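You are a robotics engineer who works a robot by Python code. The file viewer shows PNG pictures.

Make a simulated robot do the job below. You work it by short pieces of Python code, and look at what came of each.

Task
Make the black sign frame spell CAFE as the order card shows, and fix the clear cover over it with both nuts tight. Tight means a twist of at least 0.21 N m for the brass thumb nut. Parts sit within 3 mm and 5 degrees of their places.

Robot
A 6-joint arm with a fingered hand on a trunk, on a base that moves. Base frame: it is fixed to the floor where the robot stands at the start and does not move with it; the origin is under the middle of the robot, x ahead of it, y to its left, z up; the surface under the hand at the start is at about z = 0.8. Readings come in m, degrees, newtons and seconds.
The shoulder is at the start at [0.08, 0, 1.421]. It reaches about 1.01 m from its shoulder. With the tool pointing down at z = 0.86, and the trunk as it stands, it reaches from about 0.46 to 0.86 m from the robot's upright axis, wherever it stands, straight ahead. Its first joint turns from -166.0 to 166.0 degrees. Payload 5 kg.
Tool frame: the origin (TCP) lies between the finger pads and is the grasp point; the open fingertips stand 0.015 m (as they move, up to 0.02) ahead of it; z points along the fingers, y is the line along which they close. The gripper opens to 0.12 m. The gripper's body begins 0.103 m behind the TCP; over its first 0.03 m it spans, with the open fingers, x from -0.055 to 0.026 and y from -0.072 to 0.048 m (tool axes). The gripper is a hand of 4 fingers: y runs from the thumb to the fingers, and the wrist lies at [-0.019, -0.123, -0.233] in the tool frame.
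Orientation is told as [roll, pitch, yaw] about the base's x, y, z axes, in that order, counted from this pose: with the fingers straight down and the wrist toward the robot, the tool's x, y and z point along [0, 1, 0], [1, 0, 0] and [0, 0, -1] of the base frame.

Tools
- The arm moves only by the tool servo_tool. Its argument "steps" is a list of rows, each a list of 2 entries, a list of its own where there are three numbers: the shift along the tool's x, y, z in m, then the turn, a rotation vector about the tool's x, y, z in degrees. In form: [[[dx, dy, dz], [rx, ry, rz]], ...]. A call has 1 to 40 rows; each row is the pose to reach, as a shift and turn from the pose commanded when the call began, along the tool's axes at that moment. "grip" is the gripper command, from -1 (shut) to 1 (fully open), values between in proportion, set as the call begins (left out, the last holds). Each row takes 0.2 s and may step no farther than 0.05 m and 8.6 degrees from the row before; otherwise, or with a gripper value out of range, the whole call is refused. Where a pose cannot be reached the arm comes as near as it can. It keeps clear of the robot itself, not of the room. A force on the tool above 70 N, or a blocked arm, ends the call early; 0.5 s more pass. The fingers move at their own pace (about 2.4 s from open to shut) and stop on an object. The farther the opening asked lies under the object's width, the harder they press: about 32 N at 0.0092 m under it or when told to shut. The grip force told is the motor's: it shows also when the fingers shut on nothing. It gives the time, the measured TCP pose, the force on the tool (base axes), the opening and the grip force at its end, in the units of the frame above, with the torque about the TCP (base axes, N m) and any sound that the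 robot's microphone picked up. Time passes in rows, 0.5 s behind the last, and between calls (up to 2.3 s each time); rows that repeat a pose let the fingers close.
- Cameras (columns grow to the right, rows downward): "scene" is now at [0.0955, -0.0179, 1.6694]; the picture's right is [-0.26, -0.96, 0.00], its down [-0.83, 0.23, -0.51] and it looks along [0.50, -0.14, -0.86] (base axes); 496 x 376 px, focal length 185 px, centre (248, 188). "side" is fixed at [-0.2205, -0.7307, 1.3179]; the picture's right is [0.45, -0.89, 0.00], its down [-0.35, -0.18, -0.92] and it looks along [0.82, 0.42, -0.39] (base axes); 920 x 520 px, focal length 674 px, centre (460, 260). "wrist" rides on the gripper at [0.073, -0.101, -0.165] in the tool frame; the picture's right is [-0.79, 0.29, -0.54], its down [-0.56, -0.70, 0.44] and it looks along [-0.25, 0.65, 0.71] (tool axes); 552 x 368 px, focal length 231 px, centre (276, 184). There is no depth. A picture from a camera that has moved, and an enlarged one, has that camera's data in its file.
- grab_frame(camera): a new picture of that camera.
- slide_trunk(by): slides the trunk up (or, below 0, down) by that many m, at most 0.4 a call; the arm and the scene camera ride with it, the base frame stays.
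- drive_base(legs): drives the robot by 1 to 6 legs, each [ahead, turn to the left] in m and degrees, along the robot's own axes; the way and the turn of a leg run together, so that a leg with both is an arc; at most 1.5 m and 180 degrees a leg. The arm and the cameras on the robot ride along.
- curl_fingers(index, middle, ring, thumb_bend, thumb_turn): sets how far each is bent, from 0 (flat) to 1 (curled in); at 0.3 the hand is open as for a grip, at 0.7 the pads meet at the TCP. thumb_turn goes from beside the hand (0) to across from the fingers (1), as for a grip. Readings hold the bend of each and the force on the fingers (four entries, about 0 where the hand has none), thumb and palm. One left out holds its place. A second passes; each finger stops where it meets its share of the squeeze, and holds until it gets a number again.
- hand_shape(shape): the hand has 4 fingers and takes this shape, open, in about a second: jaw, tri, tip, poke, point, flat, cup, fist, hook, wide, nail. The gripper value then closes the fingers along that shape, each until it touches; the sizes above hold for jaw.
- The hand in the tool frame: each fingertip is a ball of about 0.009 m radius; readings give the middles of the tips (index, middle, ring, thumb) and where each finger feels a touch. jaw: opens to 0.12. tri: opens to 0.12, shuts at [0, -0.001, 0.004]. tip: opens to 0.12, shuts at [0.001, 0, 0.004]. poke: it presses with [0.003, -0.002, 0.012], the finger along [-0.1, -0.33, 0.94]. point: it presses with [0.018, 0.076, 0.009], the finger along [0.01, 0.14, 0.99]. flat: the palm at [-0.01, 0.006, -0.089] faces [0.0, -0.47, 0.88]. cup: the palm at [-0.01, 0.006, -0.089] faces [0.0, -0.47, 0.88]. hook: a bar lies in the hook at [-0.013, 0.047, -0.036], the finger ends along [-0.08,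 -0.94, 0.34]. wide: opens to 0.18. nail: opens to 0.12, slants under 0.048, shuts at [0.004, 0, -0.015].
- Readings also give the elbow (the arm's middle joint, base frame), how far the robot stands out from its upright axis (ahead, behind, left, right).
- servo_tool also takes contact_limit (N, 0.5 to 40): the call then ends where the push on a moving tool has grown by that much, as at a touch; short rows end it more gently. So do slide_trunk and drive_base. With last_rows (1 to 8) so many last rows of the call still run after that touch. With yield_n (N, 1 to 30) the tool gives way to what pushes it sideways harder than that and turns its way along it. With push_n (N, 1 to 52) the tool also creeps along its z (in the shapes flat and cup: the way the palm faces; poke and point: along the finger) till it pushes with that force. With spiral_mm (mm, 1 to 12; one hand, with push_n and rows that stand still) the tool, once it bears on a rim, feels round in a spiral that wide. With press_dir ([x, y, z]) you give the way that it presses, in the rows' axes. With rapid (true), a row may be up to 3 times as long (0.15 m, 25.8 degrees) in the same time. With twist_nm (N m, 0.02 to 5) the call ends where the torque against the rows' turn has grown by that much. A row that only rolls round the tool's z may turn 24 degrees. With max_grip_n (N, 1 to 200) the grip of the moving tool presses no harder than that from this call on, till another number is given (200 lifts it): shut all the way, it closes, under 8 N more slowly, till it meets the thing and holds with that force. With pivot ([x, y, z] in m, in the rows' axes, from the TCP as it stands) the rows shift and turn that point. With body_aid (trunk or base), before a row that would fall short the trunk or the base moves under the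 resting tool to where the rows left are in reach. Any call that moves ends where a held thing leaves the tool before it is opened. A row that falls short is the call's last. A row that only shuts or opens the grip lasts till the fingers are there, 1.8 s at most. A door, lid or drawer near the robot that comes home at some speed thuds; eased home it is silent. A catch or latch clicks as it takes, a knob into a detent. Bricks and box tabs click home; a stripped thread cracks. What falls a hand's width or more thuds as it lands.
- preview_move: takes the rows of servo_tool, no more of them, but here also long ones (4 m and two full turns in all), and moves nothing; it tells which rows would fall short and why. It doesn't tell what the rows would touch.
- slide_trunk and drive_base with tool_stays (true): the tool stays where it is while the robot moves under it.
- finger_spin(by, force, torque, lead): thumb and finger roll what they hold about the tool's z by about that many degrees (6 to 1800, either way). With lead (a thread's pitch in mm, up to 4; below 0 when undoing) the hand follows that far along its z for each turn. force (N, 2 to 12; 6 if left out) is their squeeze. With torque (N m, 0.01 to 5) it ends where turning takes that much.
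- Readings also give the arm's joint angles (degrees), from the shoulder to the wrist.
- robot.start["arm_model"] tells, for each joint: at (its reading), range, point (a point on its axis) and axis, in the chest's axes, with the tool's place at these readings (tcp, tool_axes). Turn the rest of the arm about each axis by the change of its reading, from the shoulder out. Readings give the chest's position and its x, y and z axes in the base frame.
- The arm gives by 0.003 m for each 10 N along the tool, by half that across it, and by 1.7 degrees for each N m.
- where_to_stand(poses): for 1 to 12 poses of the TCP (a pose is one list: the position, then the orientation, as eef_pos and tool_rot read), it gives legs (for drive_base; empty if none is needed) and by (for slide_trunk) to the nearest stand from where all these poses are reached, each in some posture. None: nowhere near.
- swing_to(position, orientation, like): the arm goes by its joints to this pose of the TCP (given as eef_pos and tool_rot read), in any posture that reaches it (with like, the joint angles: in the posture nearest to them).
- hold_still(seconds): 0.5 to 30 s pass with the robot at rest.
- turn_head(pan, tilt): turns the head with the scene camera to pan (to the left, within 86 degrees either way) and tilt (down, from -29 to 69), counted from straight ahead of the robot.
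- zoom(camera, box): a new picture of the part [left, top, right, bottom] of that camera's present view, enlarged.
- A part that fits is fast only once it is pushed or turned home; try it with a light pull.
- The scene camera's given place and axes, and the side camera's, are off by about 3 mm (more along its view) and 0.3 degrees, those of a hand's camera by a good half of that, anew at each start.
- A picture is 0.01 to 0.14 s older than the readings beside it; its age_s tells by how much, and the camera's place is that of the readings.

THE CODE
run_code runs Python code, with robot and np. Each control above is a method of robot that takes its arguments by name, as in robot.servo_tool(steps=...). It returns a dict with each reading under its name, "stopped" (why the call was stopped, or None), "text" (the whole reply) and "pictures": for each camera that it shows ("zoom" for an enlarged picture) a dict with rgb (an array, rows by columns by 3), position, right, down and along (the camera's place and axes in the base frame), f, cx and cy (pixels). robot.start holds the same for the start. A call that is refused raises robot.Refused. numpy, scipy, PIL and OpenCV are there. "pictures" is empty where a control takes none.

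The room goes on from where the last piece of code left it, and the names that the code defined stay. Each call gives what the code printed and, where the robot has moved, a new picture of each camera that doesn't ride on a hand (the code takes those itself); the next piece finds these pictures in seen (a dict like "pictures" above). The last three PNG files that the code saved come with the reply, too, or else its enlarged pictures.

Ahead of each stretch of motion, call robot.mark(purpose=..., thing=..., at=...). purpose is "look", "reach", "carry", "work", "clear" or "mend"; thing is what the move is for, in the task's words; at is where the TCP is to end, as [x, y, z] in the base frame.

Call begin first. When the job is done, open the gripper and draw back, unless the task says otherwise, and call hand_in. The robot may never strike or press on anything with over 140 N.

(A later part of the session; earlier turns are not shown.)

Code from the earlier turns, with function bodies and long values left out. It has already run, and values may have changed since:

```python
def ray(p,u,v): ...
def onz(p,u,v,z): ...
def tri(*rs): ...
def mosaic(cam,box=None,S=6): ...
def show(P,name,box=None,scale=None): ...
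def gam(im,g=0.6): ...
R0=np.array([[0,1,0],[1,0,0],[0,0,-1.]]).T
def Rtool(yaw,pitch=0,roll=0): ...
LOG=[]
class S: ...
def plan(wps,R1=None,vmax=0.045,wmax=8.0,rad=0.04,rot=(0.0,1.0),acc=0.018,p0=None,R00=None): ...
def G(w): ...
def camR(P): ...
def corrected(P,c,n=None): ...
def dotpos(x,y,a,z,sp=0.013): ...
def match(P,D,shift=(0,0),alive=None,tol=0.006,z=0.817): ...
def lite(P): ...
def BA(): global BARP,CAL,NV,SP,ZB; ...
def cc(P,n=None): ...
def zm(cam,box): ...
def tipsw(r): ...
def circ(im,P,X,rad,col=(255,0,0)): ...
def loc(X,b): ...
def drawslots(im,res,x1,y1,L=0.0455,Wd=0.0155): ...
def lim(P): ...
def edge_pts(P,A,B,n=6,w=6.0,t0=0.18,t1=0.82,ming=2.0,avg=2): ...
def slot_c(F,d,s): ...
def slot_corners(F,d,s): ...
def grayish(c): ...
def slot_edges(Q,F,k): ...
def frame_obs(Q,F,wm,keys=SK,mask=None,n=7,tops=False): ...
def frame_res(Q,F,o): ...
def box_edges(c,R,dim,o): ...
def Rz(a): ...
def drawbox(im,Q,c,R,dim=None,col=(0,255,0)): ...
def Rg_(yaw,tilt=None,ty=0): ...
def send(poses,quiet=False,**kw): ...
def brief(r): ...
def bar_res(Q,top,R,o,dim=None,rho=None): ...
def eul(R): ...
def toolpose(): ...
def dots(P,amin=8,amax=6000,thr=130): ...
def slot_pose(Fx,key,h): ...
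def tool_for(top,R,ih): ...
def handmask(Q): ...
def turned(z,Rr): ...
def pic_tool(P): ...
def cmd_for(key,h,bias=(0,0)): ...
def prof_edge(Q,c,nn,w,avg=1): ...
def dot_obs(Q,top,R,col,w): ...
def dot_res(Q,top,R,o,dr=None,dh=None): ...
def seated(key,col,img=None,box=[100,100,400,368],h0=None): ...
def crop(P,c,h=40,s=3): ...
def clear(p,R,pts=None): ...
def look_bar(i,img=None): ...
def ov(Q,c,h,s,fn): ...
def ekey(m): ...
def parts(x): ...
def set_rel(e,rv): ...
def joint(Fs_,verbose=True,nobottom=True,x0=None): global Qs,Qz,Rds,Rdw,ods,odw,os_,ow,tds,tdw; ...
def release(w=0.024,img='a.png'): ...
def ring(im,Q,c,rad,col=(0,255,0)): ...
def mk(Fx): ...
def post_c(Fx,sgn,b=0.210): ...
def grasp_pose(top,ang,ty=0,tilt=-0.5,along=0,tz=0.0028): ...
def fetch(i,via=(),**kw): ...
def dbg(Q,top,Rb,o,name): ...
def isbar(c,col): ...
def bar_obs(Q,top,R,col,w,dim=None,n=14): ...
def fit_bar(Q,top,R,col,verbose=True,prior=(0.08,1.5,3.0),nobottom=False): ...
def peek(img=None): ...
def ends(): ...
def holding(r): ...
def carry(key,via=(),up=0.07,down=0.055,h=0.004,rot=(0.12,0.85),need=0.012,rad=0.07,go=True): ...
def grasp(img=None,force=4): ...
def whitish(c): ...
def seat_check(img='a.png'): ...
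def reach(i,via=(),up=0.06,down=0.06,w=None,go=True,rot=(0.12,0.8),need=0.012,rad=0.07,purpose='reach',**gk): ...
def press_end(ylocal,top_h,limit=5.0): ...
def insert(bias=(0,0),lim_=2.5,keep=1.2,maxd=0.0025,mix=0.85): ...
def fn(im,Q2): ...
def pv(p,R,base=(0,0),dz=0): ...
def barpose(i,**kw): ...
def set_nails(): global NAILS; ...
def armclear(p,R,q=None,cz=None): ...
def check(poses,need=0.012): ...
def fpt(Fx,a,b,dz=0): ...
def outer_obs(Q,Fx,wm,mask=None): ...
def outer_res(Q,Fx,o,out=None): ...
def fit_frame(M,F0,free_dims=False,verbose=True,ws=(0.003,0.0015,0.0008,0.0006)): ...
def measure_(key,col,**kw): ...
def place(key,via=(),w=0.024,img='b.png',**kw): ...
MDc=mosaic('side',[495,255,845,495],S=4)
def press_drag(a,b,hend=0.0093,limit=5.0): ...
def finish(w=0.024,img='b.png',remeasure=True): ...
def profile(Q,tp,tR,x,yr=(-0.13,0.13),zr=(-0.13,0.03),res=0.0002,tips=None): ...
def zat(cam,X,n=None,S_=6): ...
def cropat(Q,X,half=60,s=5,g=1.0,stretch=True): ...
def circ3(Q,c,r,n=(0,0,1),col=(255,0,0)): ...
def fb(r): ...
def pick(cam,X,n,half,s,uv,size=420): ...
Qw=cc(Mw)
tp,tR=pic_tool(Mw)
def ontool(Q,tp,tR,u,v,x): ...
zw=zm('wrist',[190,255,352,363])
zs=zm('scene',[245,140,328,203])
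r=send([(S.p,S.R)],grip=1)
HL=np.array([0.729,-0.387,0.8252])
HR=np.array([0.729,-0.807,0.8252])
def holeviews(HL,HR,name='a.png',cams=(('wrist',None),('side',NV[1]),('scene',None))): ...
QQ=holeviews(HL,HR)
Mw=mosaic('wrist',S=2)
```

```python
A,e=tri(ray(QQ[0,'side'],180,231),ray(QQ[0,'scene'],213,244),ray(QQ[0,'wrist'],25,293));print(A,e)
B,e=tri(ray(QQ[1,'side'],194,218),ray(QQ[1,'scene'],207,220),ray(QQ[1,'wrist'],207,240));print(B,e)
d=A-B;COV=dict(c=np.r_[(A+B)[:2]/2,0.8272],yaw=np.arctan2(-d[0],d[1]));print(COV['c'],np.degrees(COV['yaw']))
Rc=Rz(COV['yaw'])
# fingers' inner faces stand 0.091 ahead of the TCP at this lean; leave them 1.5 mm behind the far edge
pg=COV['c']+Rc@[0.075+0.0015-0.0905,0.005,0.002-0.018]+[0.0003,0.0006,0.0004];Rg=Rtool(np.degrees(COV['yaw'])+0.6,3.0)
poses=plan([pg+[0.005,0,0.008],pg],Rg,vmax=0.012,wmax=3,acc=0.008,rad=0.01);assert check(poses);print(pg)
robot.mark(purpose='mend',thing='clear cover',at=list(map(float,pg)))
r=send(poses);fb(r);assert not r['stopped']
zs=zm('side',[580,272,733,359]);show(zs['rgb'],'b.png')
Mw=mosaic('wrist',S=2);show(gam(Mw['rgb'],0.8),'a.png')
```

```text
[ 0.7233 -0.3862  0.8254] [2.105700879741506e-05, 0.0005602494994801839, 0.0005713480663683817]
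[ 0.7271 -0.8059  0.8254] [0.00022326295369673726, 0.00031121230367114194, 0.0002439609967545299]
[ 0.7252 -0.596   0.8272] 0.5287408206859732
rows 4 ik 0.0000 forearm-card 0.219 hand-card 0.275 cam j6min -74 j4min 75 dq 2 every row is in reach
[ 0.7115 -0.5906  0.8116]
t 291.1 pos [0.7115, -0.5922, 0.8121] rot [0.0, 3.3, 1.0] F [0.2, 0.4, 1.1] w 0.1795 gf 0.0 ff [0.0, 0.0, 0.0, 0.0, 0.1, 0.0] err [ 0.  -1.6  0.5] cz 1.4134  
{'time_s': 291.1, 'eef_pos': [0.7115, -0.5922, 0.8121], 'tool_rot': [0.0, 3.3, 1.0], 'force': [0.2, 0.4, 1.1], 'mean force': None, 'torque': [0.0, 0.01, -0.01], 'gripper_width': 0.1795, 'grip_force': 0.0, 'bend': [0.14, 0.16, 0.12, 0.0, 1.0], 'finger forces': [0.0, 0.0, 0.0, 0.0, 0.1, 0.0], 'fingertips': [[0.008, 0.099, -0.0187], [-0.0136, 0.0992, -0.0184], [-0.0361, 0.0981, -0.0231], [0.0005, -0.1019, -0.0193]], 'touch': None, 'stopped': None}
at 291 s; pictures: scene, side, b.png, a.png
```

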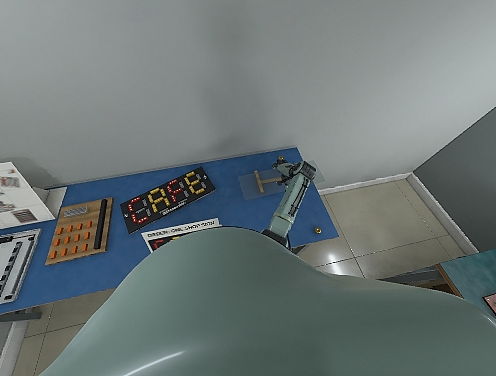

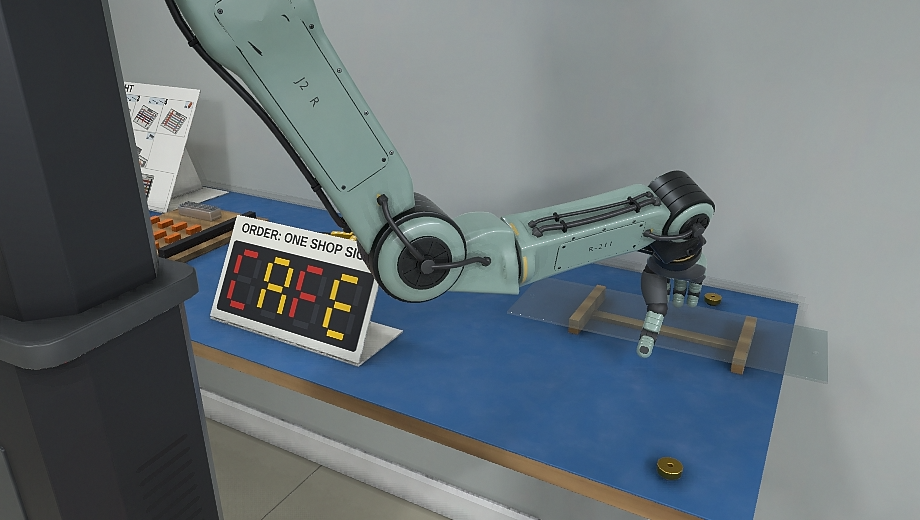

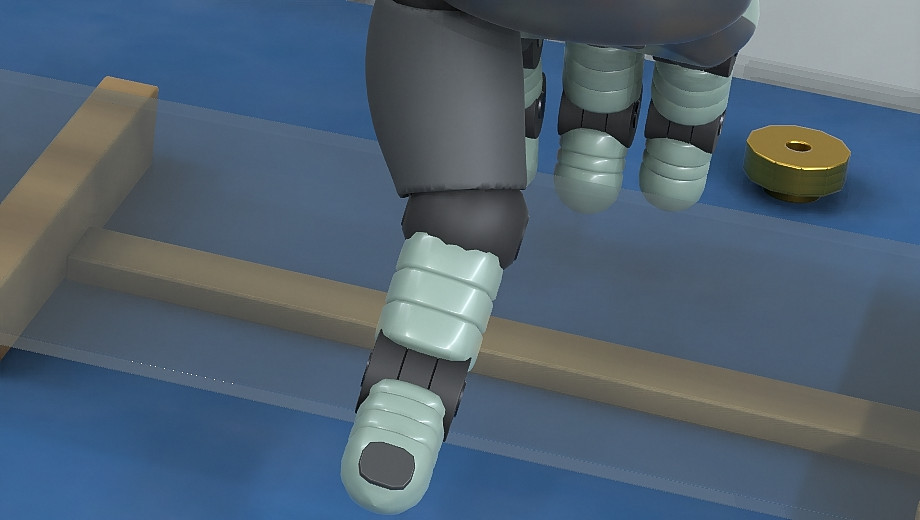

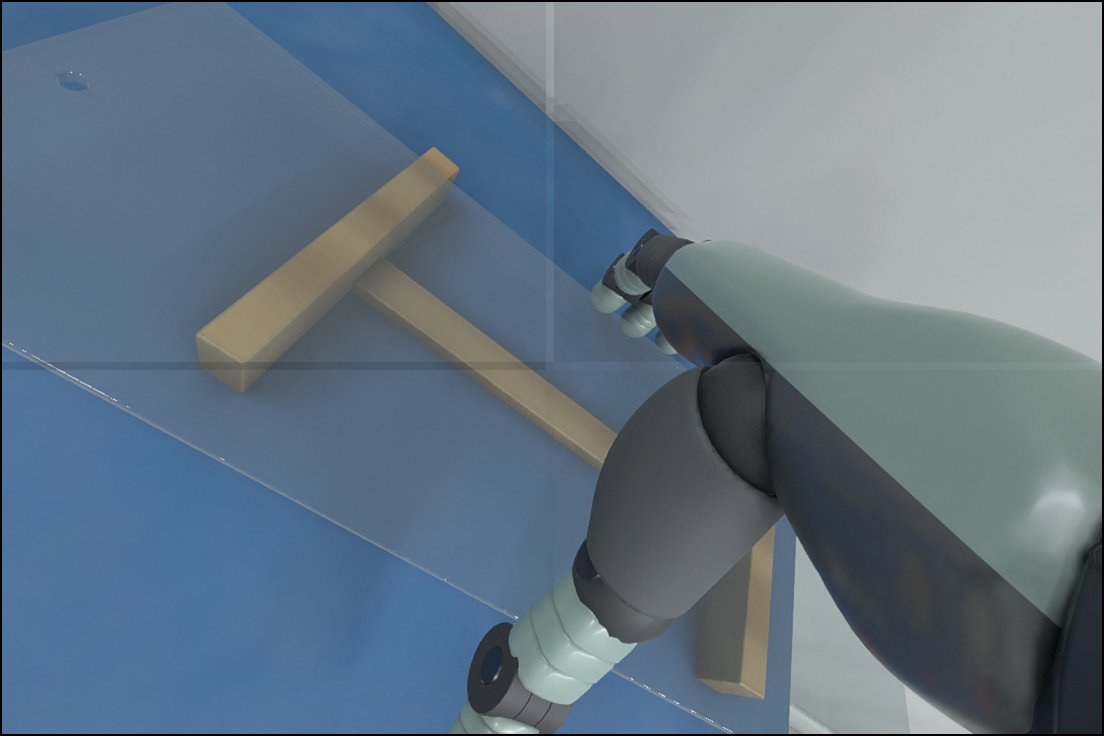

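```python
r=send([(S.p,S.R)],grip=-1,max_grip_n=30);fb(r)
zs=zm('side',[580,280,733,367]);show(zs['rgb'],'b.png')
Mw=mosaic('wrist',S=2);show(gam(Mw['rgb'],0.8),'a.png')
```

```text
t 294.2 pos [0.711, -0.5918, 0.8129] rot [0.1, 3.6, 1.0] F [0.66, 0.03, 1.31] w 0.1605 gf 30.1 ff [16.9, 3.9, 1.3, 0.0, 21.1, 0.0] err [-0.5 -1.2  1.3] cz 1.4134 [[0.008, 0.0804, -0.0187], [-0.0137, 0.0809, -0.0166], [-0.0363, 0.0808, -0.0167], [-0.0012, -0.0693, -0.0114]] 
{'time_s': 294.2, 'eef_pos': [0.711, -0.5918, 0.8129], 'tool_rot': [0.1, 3.6, 1.0], 'force': [-0.1, 1.0, 3.0], 'mean force': [0.66, 0.03, 1.31], 'torque': [0.03, 0.03, -0.09], 'gripper_width': 0.1605, 'grip_force': 30.1, 'bend': [0.21, 0.23, 0.2, 0.0, 1.0], 'finger forces': [16.9, 3.9, 1.3, 0.0, 21.1, 0.0], 'fingertips': [[0.0079, 0.0879, -0.01], [-0.0142, 0.0852, -0.0094], [-0.0361, 0.0884, -0.0133], [0.0, -0.0789, -0.003]], 'touch': [[0.008, 0.0804, -0.0187], [-0.0137, 0.0809, -0.0166], [-0.0363, 0.0808, -0.0167], [-0.0012, -0.0693, -0.0114]], 'stopped': None}
at 294 s; pictures: scene, side, b.png, a.png
```

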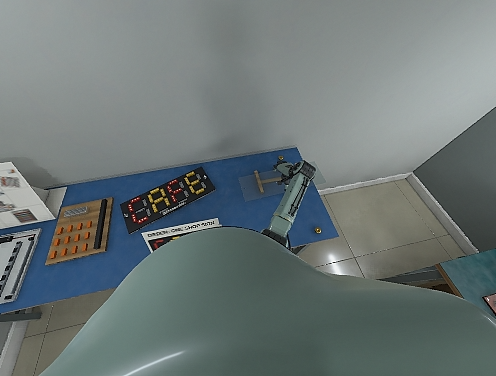

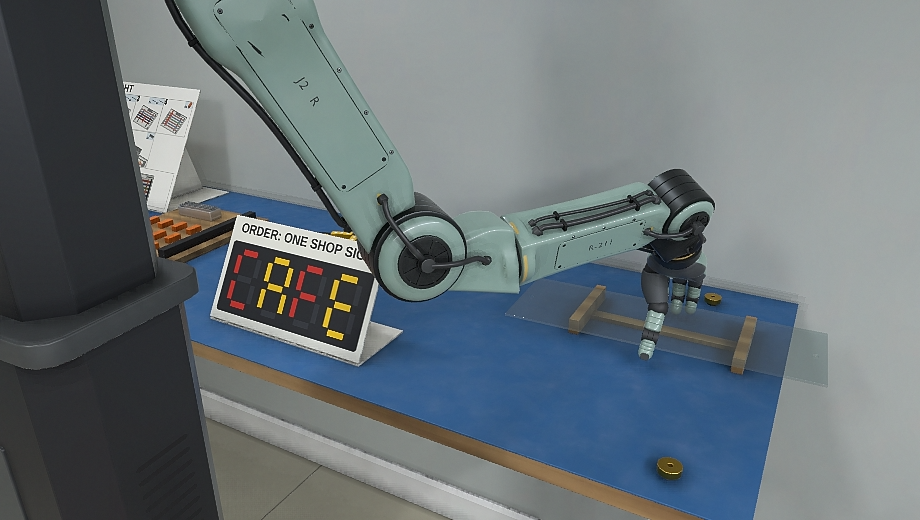

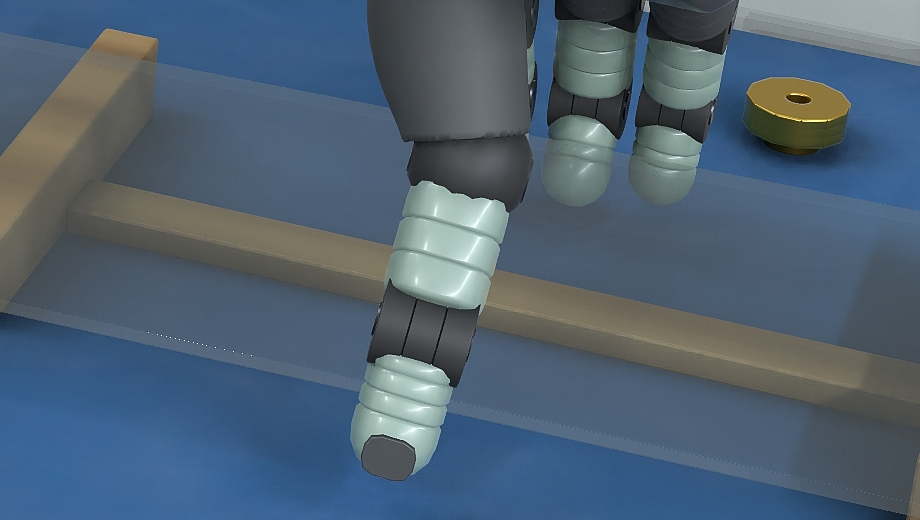

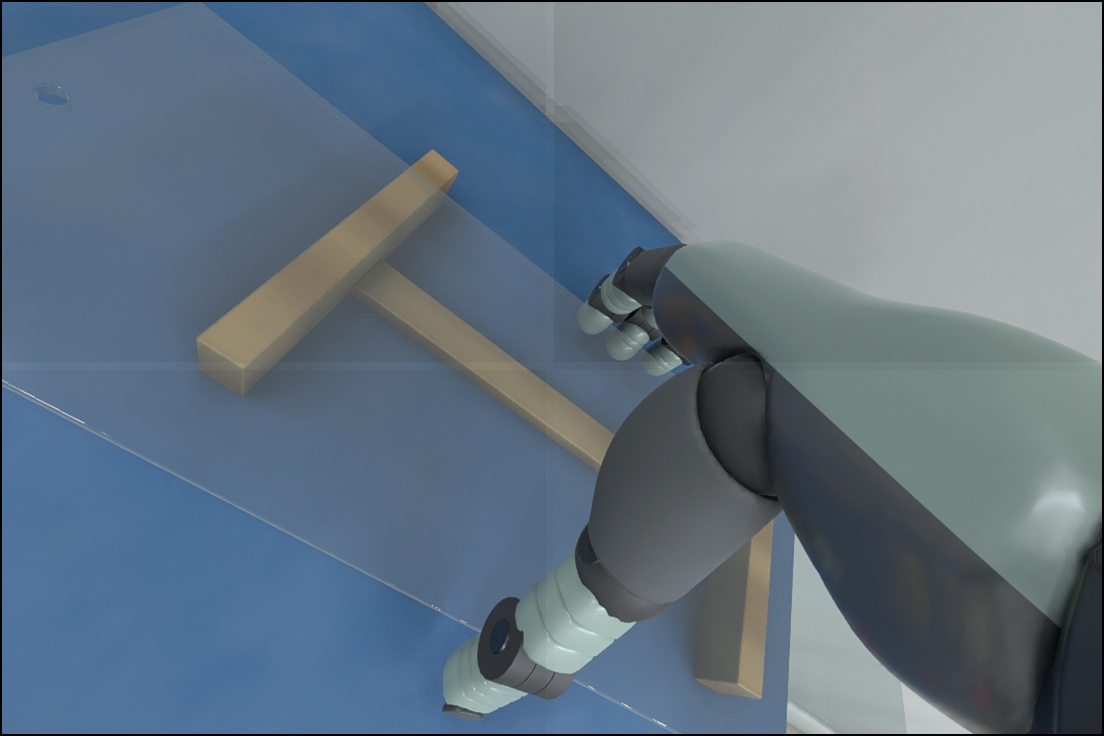

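```python
robot.mark(purpose='carry',thing='clear cover',at=[0.77,0.01,0.84])
r=send([(S.p+[0,0,z_],S.R) for z_ in (0.002,0.005,0.009,0.013)]);fb(r)
zs=zm('side',[500,255,850,400]);show(zs['rgb'],'b.png',scale=1.4)
Mw=mosaic('wrist',S=2);show(gam(Mw['rgb'],0.8),'a.png')
```

```text
t 295.5 pos [0.7135, -0.5906, 0.8305] rot [-0.1, 3.7, 1.3] F [1.7, 1.1, 13.2] w 0.1517 gf 29.7 ff [7.0, 0.0, 0.1, 0.0, 10.9, 0.1] err [ 2.  -0.   5.9] cz 1.4138 [[0.0074, 0.069, -0.0124], None, None, [-0.0065, -0.068, 0.0099]] 
{'time_s': 295.5, 'eef_pos': [0.7135, -0.5906, 0.8305], 'tool_rot': [-0.1, 3.7, 1.3], 'force': [1.7, 1.1, 13.2], 'mean force': None, 'torque': [-0.06, 0.61, -0.05], 'gripper_width': 0.1517, 'grip_force': 29.7, 'bend': [0.3, 0.26, 0.22, 0.06, 1.0], 'finger forces': [7.0, 0.0, 0.1, 0.0, 10.9, 0.1], 'fingertips': [[0.0081, 0.0748, -0.0039], [-0.0145, 0.0795, -0.0059], [-0.0359, 0.0839, -0.0111], [-0.0002, -0.0635, 0.0011]], 'touch': [[0.0074, 0.069, -0.0124], None, None, [-0.0065, -0.068, 0.0099]], 'stopped': None}
at 296 s; pictures: scene, side, b.png, a.png
```

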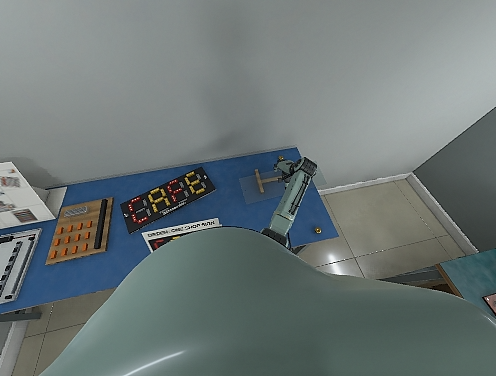

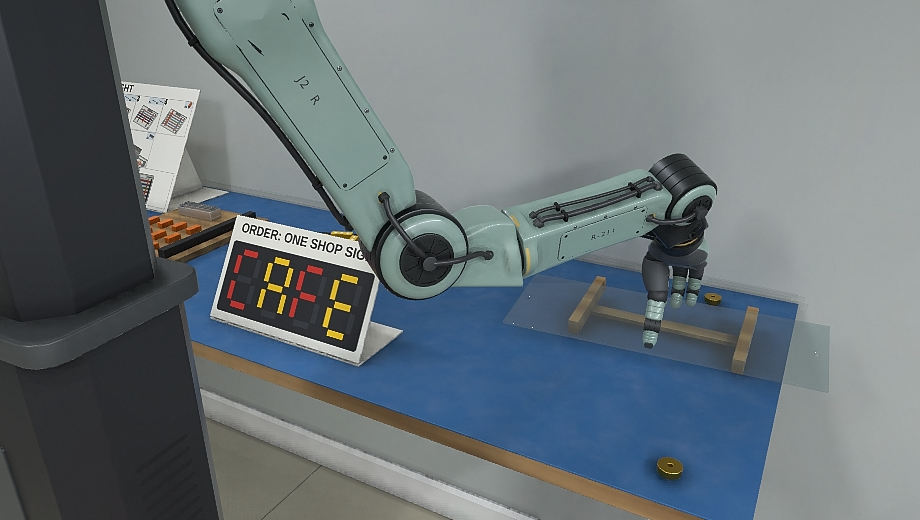

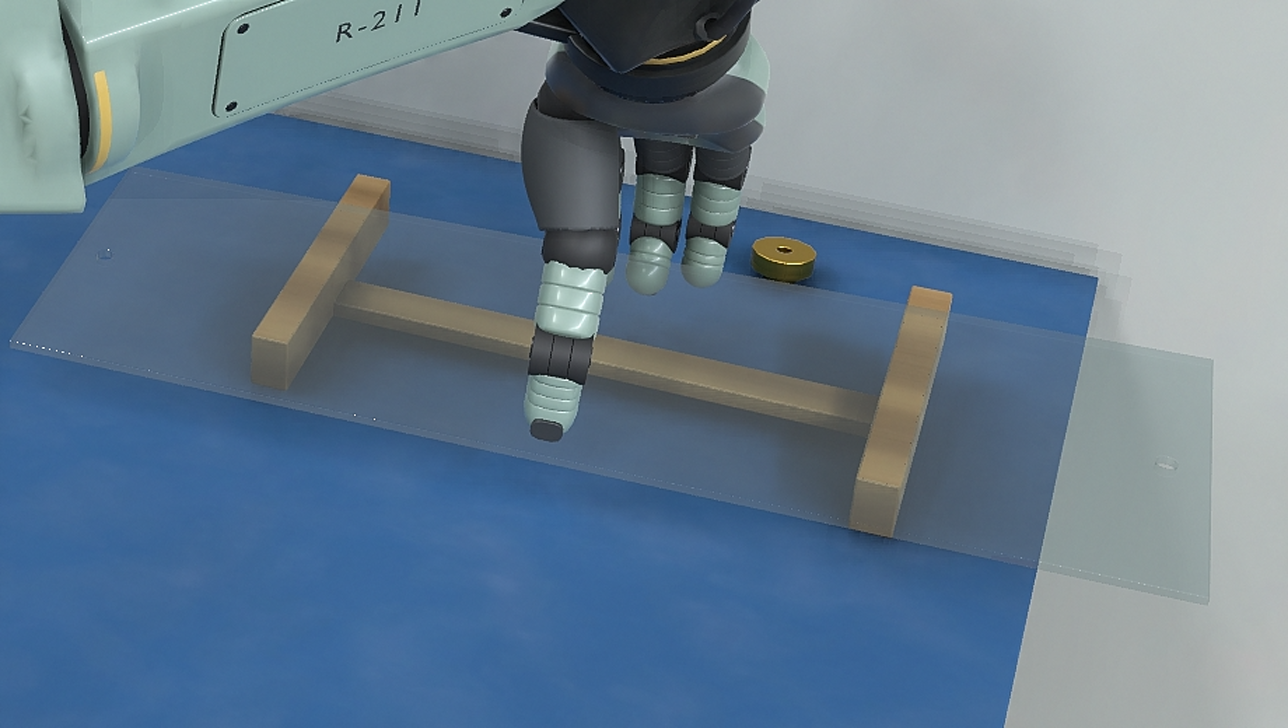

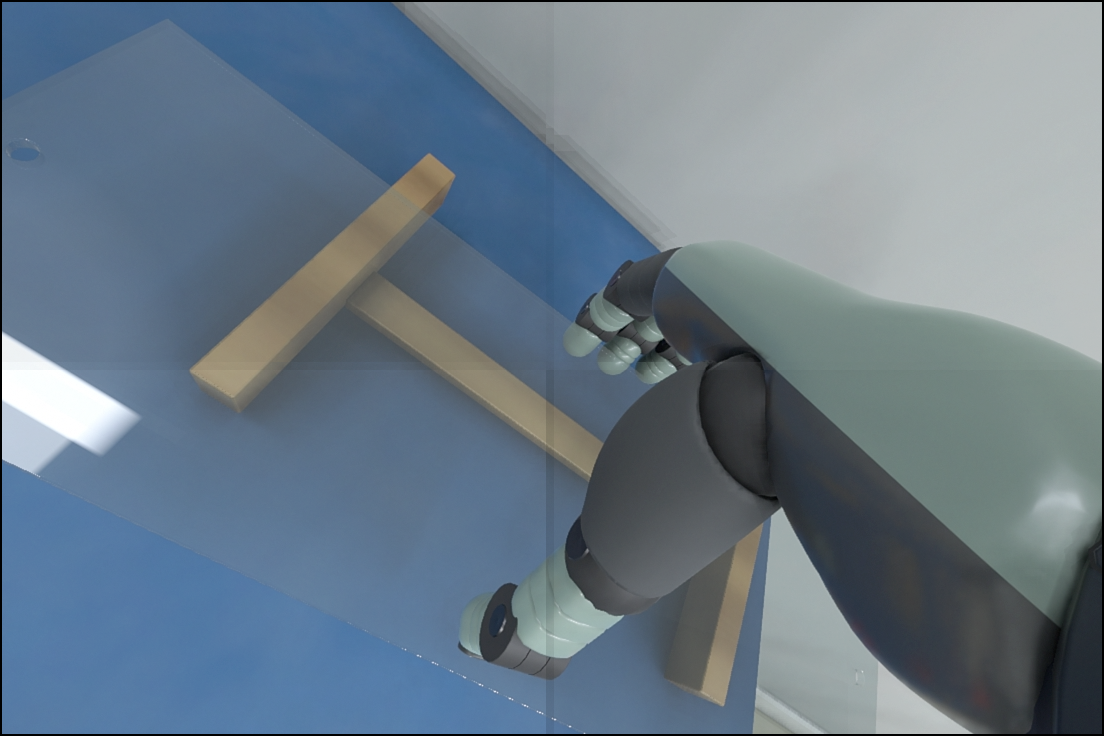

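```python
for p_,R_,r_ in LOG:
    T_=np.array(r_['fingertips'])*1e3
    odd=(r_['grip_force']>1 and abs(r_['finger forces'][0]-r_['finger forces'][4])>1.5) or r_['time_s']>276 or r_['time_s']<45 or r_['grip_force']>5.5
    if odd: print(r_['time_s'],r_['shape'],'w',r_['gripper_width'],'gf',r_['grip_force'],r_['finger forces'],'idx',T_[0,1:],'th',T_[3,1:],'geo',round((T_[0,1]-T_[3,1])-18,1),'bend',r_['bend'][0],r_['bend'][3])
zs=zm('side',[500,265,653,352]);show(zs['rgb'],'b.png')
zs=zm('side',[690,290,843,400]);show(zs['rgb'],'c.png')
zw=zm('wrist',[262,120,372,194]);show(gam(zw['rgb'],0.8),'a.png',scale=1.6)
```

```text
5.1 tip w 0.0311 gf 0.0 [0.0, 0.0, 0.0, 0.0, 0.0, 0.0] idx [24.1  5.3] th [-25.1   3.2] geo 31.2 bend 0.59 0.6
6.2 tip w 0.0311 gf 0.0 [0.1, 0.0, 0.0, 0.1, 0.0, 0.0] idx [24.1  5.3] th [-25.1   3.2] geo 31.2 bend 0.59 0.6
7.9 tip w 0.0 gf 7.8 [0.1, 0.0, 0.0, 0.1, 0.0, 0.0] idx [6.8 6.2] th [-9.6  4.1] geo -1.6 bend 0.67 0.7
9.8 tip w 0.0288 gf 0.1 [0.1, 0.1, 0.0, 0.1, 0.0, 0.0] idx [22.4  5. ] th [-24.5   2.9] geo 28.9 bend 0.6 0.61
11.5 tip w 0.0289 gf 0.1 [0.0, 0.0, 0.0, 0.1, 0.4, 0.1] idx [22.4  5. ] th [-24.5   3.5] geo 28.9 bend 0.6 0.61
12.1 tip w 0.0289 gf 0.1 [0.0, 0.0, 0.0, 0.0, 0.0, 0.0] idx [22.4  5. ] th [-24.5   3.5] geo 28.9 bend 0.6 0.61
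13.6 tip w 0.0124 gf 4.2 [3.5, 0.0, 0.1, 0.1, 3.5, 0.1] idx [14.8  5.1] th [-13.5   3.2] geo 10.3 bend 0.65 0.67
17.0 tip w 0.0105 gf 3.8 [3.7, 0.0, 0.0, 0.0, 3.7, 0.0] idx [14.8  5.1] th [-14.4   4.4] geo 11.2 bend 0.65 0.68
17.8 tip w 0.0104 gf 4.4 [3.9, 0.0, 0.0, 0.0, 3.8, 0.0] idx [14.8  5.1] th [-13.7   4. ] geo 10.5 bend 0.65 0.68
19.2 tip w 0.0104 gf 4.2 [3.8, 0.0, 0.0, 0.1, 4.4, 0.0] idx [14.8  5.1] th [-13.9   4.7] geo 10.7 bend 0.65 0.68
20.7 tip w 0.026 gf 0.0 [0.0, 0.0, 0.0, 0.1, 0.9, 0.0] idx [21.9  4.7] th [-24.4   3.5] geo 28.3 bend 0.6 0.6
24.9 tip w 0.0249 gf 0.0 [0.1, 0.0, 0.0, 0.0, 0.0, 0.0] idx [21.9  4.7] th [-22.8   4.5] geo 26.7 bend 0.6 0.62
26.2 tip w 0.0102 gf 4.0 [4.6, 0.0, 0.0, 0.0, 4.5, 0.1] idx [12.8  4.5] th [-15.5   3.4] geo 10.3 bend 0.66 0.66
29.6 tip w 0.0096 gf 4.1 [4.7, 0.0, 0.1, 0.0, 4.9, 0.0] idx [12.8  4.5] th [-15.5   3.4] geo 10.3 bend 0.66 0.66
31.1 tip w 0.0095 gf 3.9 [5.4, 0.0, 0.0, 0.0, 5.0, 0.0] idx [12.8  4.5] th [-15.5   3.4] geo 10.3 bend 0.66 0.66
31.8 tip w 0.0096 gf 4.0 [6.6, 0.1, 0.0, 0.0, 5.3, 0.1] idx [12.8  4.5] th [-15.5   3.4] geo 10.3 bend 0.66 0.66
32.5 tip w 0.0095 gf 4.2 [5.0, 0.0, 0.0, 0.0, 4.7, 0.0] idx [12.8  4.5] th [-15.5   3.4] geo 10.3 bend 0.66 0.66
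33.1 tip w 0.0092 gf 4.2 [4.5, 0.0, 0.0, 0.1, 4.8, 0.0] idx [12.8  4.5] th [-15.5   3.4] geo 10.3 bend 0.66 0.66
34.7 tip w 0.0233 gf 0.0 [0.0, 0.1, 0.0, 0.1, 0.0, 0.0] idx [20.4  5. ] th [-22.7   3.9] geo 25.1 bend 0.61 0.61
38.5 tip w 0.0282 gf 0.0 [0.0, 0.0, 0.0, 0.0, 0.1, 0.0] idx [21.9  3.2] th [-22.7   3.9] geo 26.6 bend 0.61 0.61
40.5 tip w 0.0127 gf 4.1 [2.7, 0.0, 0.0, 0.0, 2.6, 0.0] idx [16.7  4.8] th [-13.8   4.1] geo 12.5 bend 0.65 0.67
44.2 tip w 0.0125 gf 3.9 [2.8, 0.0, 0.0, 0.1, 2.7, 0.0] idx [16.7  4.8] th [-13.8   4.1] geo 12.5 bend 0.65 0.67
276.5 tip w 0.1088 gf 0.2 [0.0, 0.1, 0.0, 0.0, 0.1, 0.1] idx [67.9  3.3] th [-70.3   2.2] geo 120.2 bend 0.31 0.34
279.0 wide w 0.1803 gf 0.0 [0.0, 0.1, 0.0, 0.0, 0.0, 0.0] idx [ 98.1 -19.4] th [-100.3  -18.6] geo 180.4 bend 0.14 0.0
279.8 wide w 0.1803 gf 0.1 [0.1, 0.0, 0.0, 0.0, 0.0, 0.0] idx [ 98.1 -19.4] th [-100.3  -18.6] geo 180.4 bend 0.14 0.0
285.3 wide w 0.173 gf 0.0 [0.4, 0.1, 0.1, 0.0, 0.0, 0.1] idx [ 99.4 -20.1] th [-86.6 -10.9] geo 168.0 bend 0.14 0.07
287.6 wide w 0.1656 gf 22.1 [5.4, 2.0, 1.8, 0.0, 7.3, 0.0] idx [ 88.7 -12.9] th [-75.1  -2.6] geo 145.8 bend 0.21 0.05
288.9 wide w 0.1541 gf 22.2 [3.5, 0.6, 0.0, 0.0, 3.9, 0.0] idx [82.6 -8.5] th [-63.1   1.1] geo 127.7 bend 0.26 0.09
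289.9 wide w 0.1795 gf 0.1 [0.0, 0.0, 0.1, 0.0, 0.1, 0.0] idx [ 99.  -18.7] th [-101.9  -19.3] geo 182.9 bend 0.14 0.0
291.1 wide w 0.1795 gf 0.0 [0.0, 0.0, 0.0, 0.0, 0.1, 0.0] idx [ 99.  -18.7] th [-101.9  -19.3] geo 182.9 bend 0.14 0.0
294.2 wide w 0.1605 gf 30.1 [16.9, 3.9, 1.3, 0.0, 21.1, 0.0] idx [ 87.9 -10. ] th [-78.9  -3. ] geo 148.8 bend 0.21 0.0
295.5 wide w 0.1517 gf 29.7 [7.0, 0.0, 0.1, 0.0, 10.9, 0.1] idx [74.8 -3.9] th [-63.5   1.1] geo 120.3 bend 0.3 0.06
at 296 s; pictures: b.png, c.png, a.png
```

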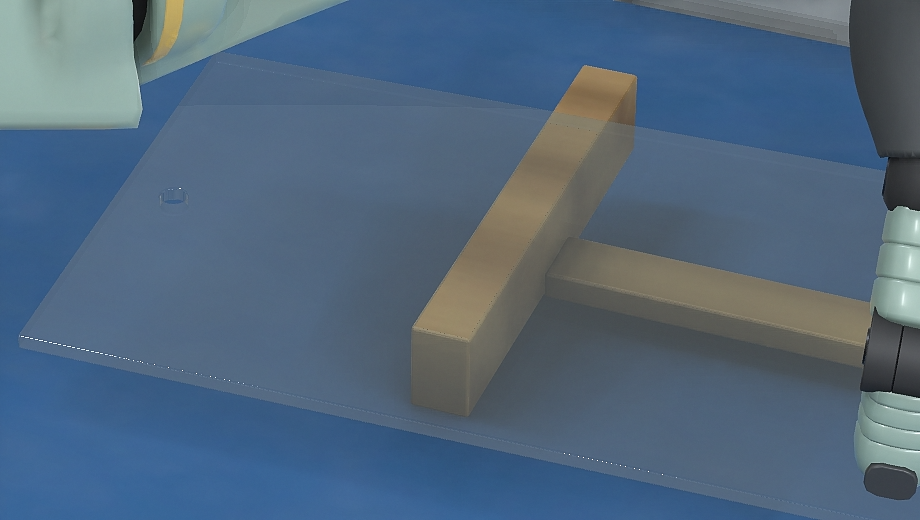

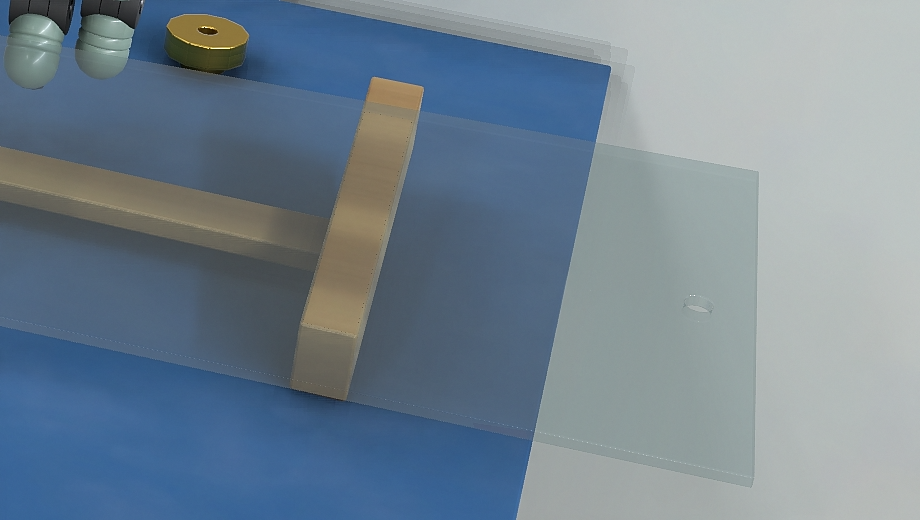

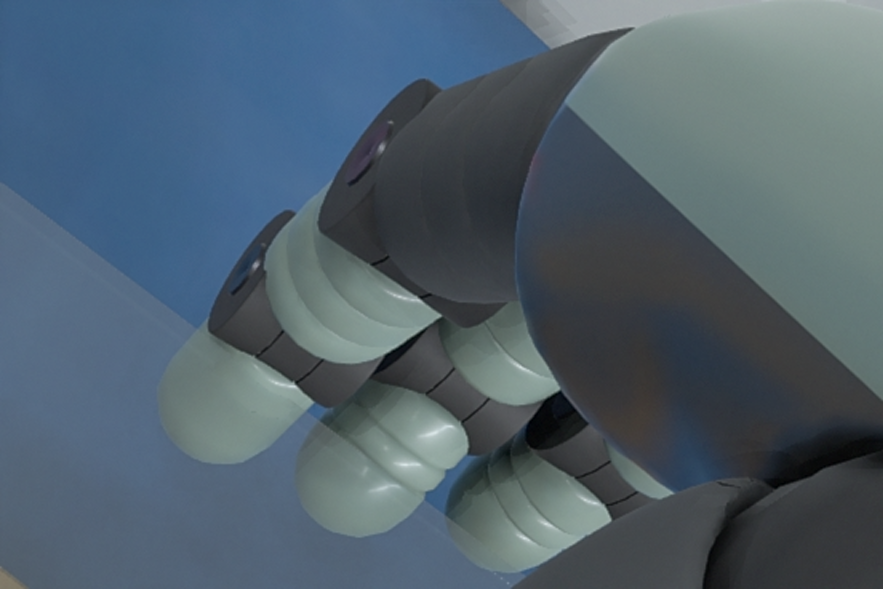

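```python
robot.mark(purpose='mend',thing='clear cover',at=list(map(float,S.p+[0,0,0.012])))
r=send([(S.p+[0.002,0,0.007],S.R),(S.p+[0.003,0,0.012],S.R)],grip=1);fb(r)
zs=zm('side',[495,255,850,400]);show(zs['rgb'],'b.png',scale=1.4)
HL=np.array([0.699,-0.386,0.8252]);HR=np.array([0.703,-0.806,0.8252])
QQ=holeviews(HL,HR)
for p_,R_,r_ in LOG:
    if 243<r_['time_s']<245: fb(r_)
```

```text
t 296.5 pos [0.714, -0.5913, 0.8371] rot [0.1, 3.5, 1.3] F [0.6, 0.0, 1.1] w 0.1798 gf 0.2 ff [0.0, 0.1, 0.0, 0.1, 0.0, 0.0] err [-0.5 -0.7  0.5] cz 1.4146  
{'time_s': 296.5, 'eef_pos': [0.714, -0.5913, 0.8371], 'tool_rot': [0.1, 3.5, 1.3], 'force': [0.6, 0.0, 1.1], 'mean force': None, 'torque': [0.0, 0.01, -0.01], 'gripper_width': 0.1798, 'grip_force': 0.2, 'bend': [0.14, 0.16, 0.13, 0.0, 1.0], 'finger forces': [0.0, 0.1, 0.0, 0.1, 0.0, 0.0], 'fingertips': [[0.0076, 0.0983, -0.0193], [-0.0144, 0.0995, -0.0181], [-0.0361, 0.0996, -0.0231], [-0.0016, -0.1004, -0.0194]], 'touch': None, 'stopped': None}
{'time_s': 244.3, 'eef_pos': [0.7961, -0.0436, 0.8311], 'tool_rot': [-0.8, 0.0, 16.5], 'force': [0.0, 0.3, 0.3], 'mean force': [-0.05, -0.36, 2.0], 'torque': [0.01, 0.08, 0.01], 'gripper_width': 0.0306, 'grip_force': 4.1, 'bend': [0.59, 0.94, 0.95, 0.61, 1.0], 'finger forces': [0.0, 0.0, 0.0, 0.1, 1.0, 0.0], 'fingertips': [[0.0015, 0.0245, 0.0043], [-0.0105, -0.0038, -0.0575], [-0.0324, -0.0078, -0.066], [-0.0001, -0.0234, 0.0033]], 'touch': [None, None, None, [0.0049, -0.0274, 0.0154]], 'stopped': None}
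at 297 s; pictures: scene, side, b.png, a.png
```

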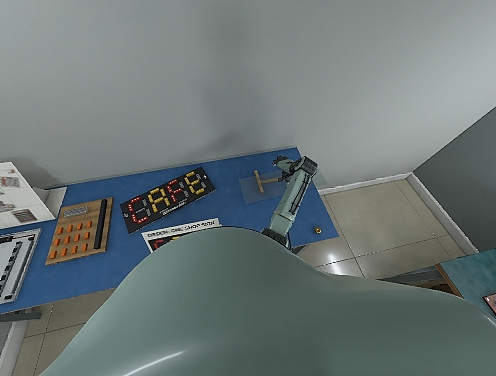

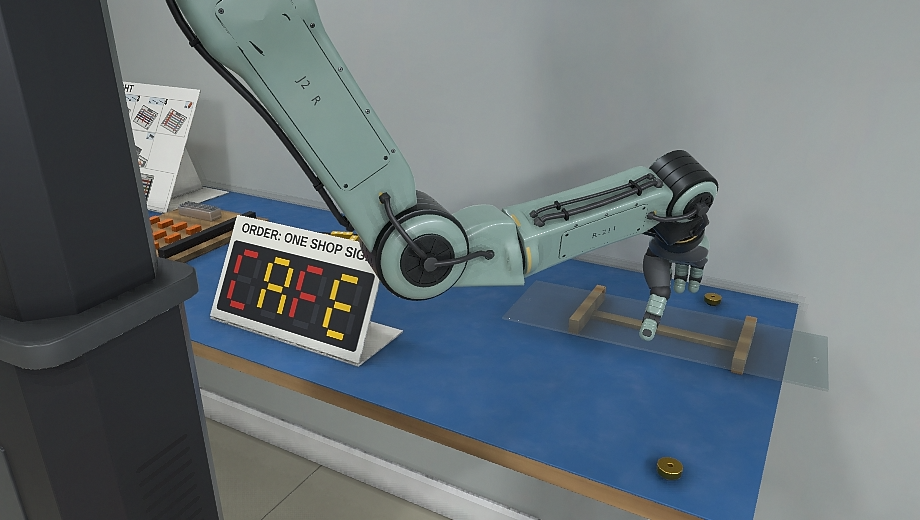

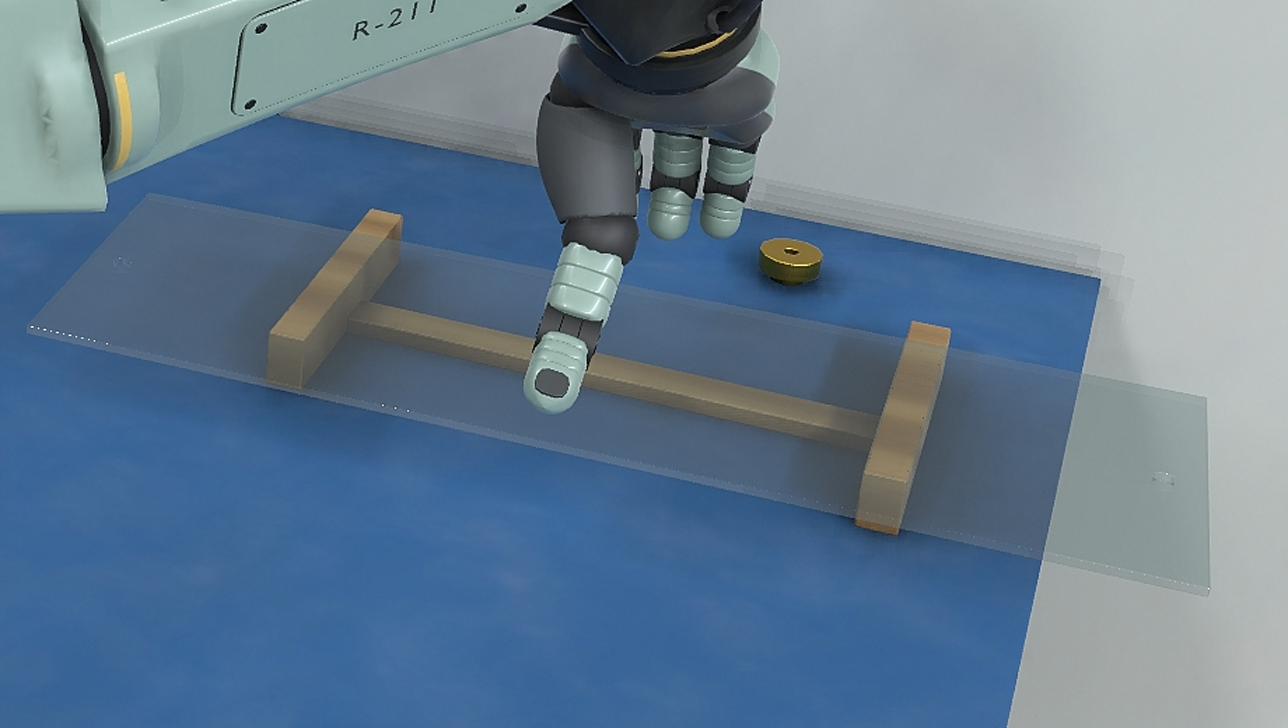

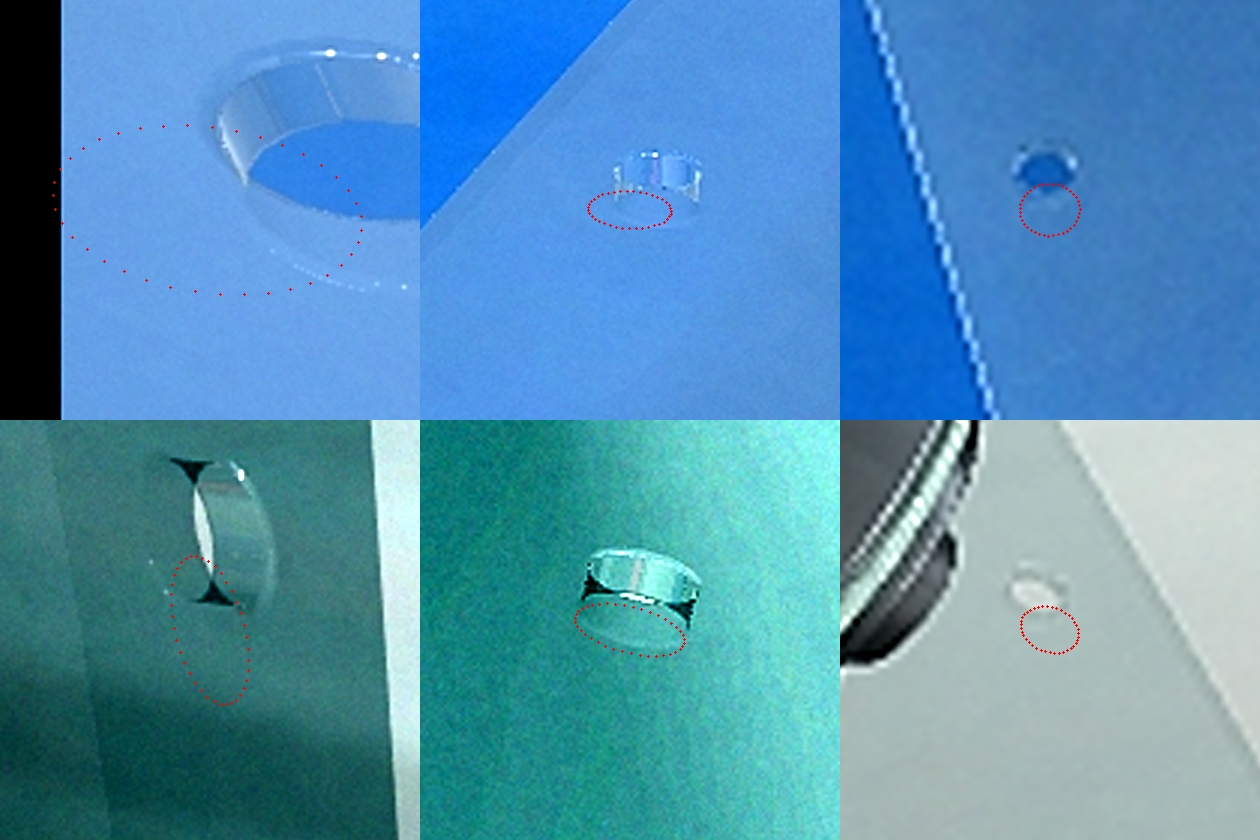

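```python
A,e=tri(ray(QQ[0,'side'],237,191),ray(QQ[0,'scene'],205,175),ray(QQ[0,'wrist'],372,170));print(A,e)
B,e=tri(ray(QQ[1,'side'],218,178),ray(QQ[1,'scene'],193,173),ray(QQ[1,'wrist'],204,113));print(B,e)
d=A-B;COV=dict(c=np.r_[(A+B)[:2]/2,0.8272],yaw=np.arctan2(-d[0],d[1]));print(COV['c'],np.degrees(COV['yaw']))
# the stand's ends, for the overhang
Qd=cc(MDc,NV[1])
for uv in ((296,258),(334,265),(408,120),(444,126),(951,413),(997,421),(1006,243),(1048,250)): print(np.round(onz(Qd,*uv,0.8232),4))
print(S.p,eul(S.R@R0.T),S.r['chest position'])
```

```text
[ 0.704  -0.3867  0.825 ] [5.7784284844703937e-05, 0.00017081701101663284, 0.0002132403531387732]
[ 0.7087 -0.8065  0.825 ] [2.7359725849368993e-05, 0.00040061713532417036, 0.00041550070610623844]
[ 0.7064 -0.5966  0.8272] 0.644797536010055
[ 0.6737 -0.4651  0.8232]
[ 0.6747 -0.48    0.8232]
[ 0.8143 -0.4685  0.8232]
[ 0.8153 -0.4839  0.8232]
[ 0.666  -0.7042  0.8232]
[ 0.6675 -0.719   0.8232]
[ 0.8082 -0.7084  0.8232]
[ 0.8092 -0.7236  0.8232]
[ 0.7145 -0.5906  0.8366] [-0.    3.    1.13] [0.1303, -0.2585, 1.4146]
at 297 s; pictures: none, as the robot has not moved
```

```python
Rg=Rtool(0.6,-1.3);y0=-0.5925;zg=0.8118
poses=plan([[0.711,y0,zg],[0.720,y0,zg],[0.755,y0,zg]],Rg,vmax=0.011,wmax=3,acc=0.008,rad=0.006,rot=(0,0.3));assert check(poses)
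robot.mark(purpose='mend',thing='clear cover',at=[0.755,y0,zg])
r=send(poses);fb(r)
HL=np.array([0.740,-0.3867,0.8252]);HR=np.array([0.744,-0.8065,0.8252])
QQ=holeviews(HL,HR)
zs=zm('side',[495,255,850,400]);show(zs['rgb'],'b.png',scale=1.4)
```

```text
rows 8 ik 0.0000 forearm-card 0.222 hand-card 0.273 cam j6min -73 j4min 68 dq 2 every row is in reach
t 298.5 pos [0.7556, -0.5932, 0.8127] rot [0.0, -0.9, 0.7] F [-2.4, -0.5, 1.4] w 0.1799 gf 0.0 ff [0.0, 0.1, 0.0, 0.1, 1.8, 0.1] err [ 0.6 -0.7  0.9] cz 1.4147 [None, None, None, [-0.0001, -0.0864, -0.018]] 
{'time_s': 298.5, 'eef_pos': [0.7556, -0.5932, 0.8127], 'tool_rot': [0.0, -0.9, 0.7], 'force': [-2.4, -0.5, 1.4], 'mean force': None, 'torque': [-0.02, 0.09, -0.04], 'gripper_width': 0.1799, 'grip_force': 0.0, 'bend': [0.14, 0.16, 0.12, 0.0, 1.0], 'finger forces': [0.0, 0.1, 0.0, 0.1, 1.8, 0.1], 'fingertips': [[0.0076, 0.0983, -0.0193], [-0.0144, 0.0995, -0.0181], [-0.0361, 0.0996, -0.0231], [0.0002, -0.1006, -0.0202]], 'touch': [None, None, None, [-0.0001, -0.0864, -0.018]], 'stopped': None}
Traceback (most recent call last):
  File "code140", line 6, in <module>
    QQ=holeviews(HL,HR)
  File "code133", line 8, in holeviews
    Q=cropat(zat(cam,X,n),X,half=70 if cam!='scene' else 30,s=3 if cam!='scene' else 7,stretch=True);QQ[j,cam]=dict(Q);circ3(Q,X,0.00375);ims.append(Q['rgb'])
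  File "code121", line 11, in cropat
    lo,hi=np.percentile(im[im>0],[0.3,99.7]);im=(im-lo)/(hi-lo)*255
          ~~~~~~~~~~~~~^^^^^^^^^^^^^^^^^^^^^
IndexError: index -1 is out of bounds for axis 0 with size 0
at 299 s; pictures: scene, side, 1530_zoom.png
```

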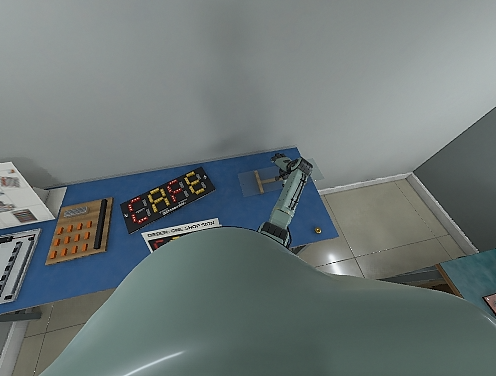

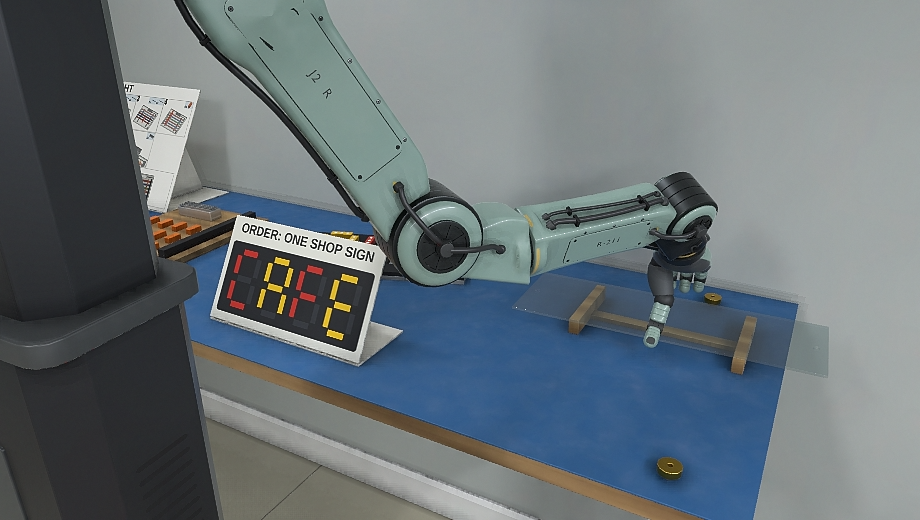

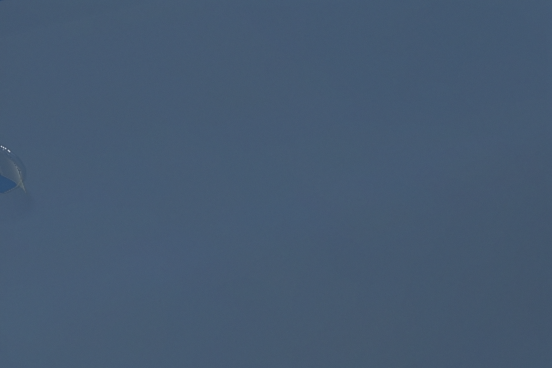

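```python
QQ=holeviews(HL,HR,cams=(('side',NV[1]),('scene',None)))
```

```text
at 299 s; pictures: a.png
```

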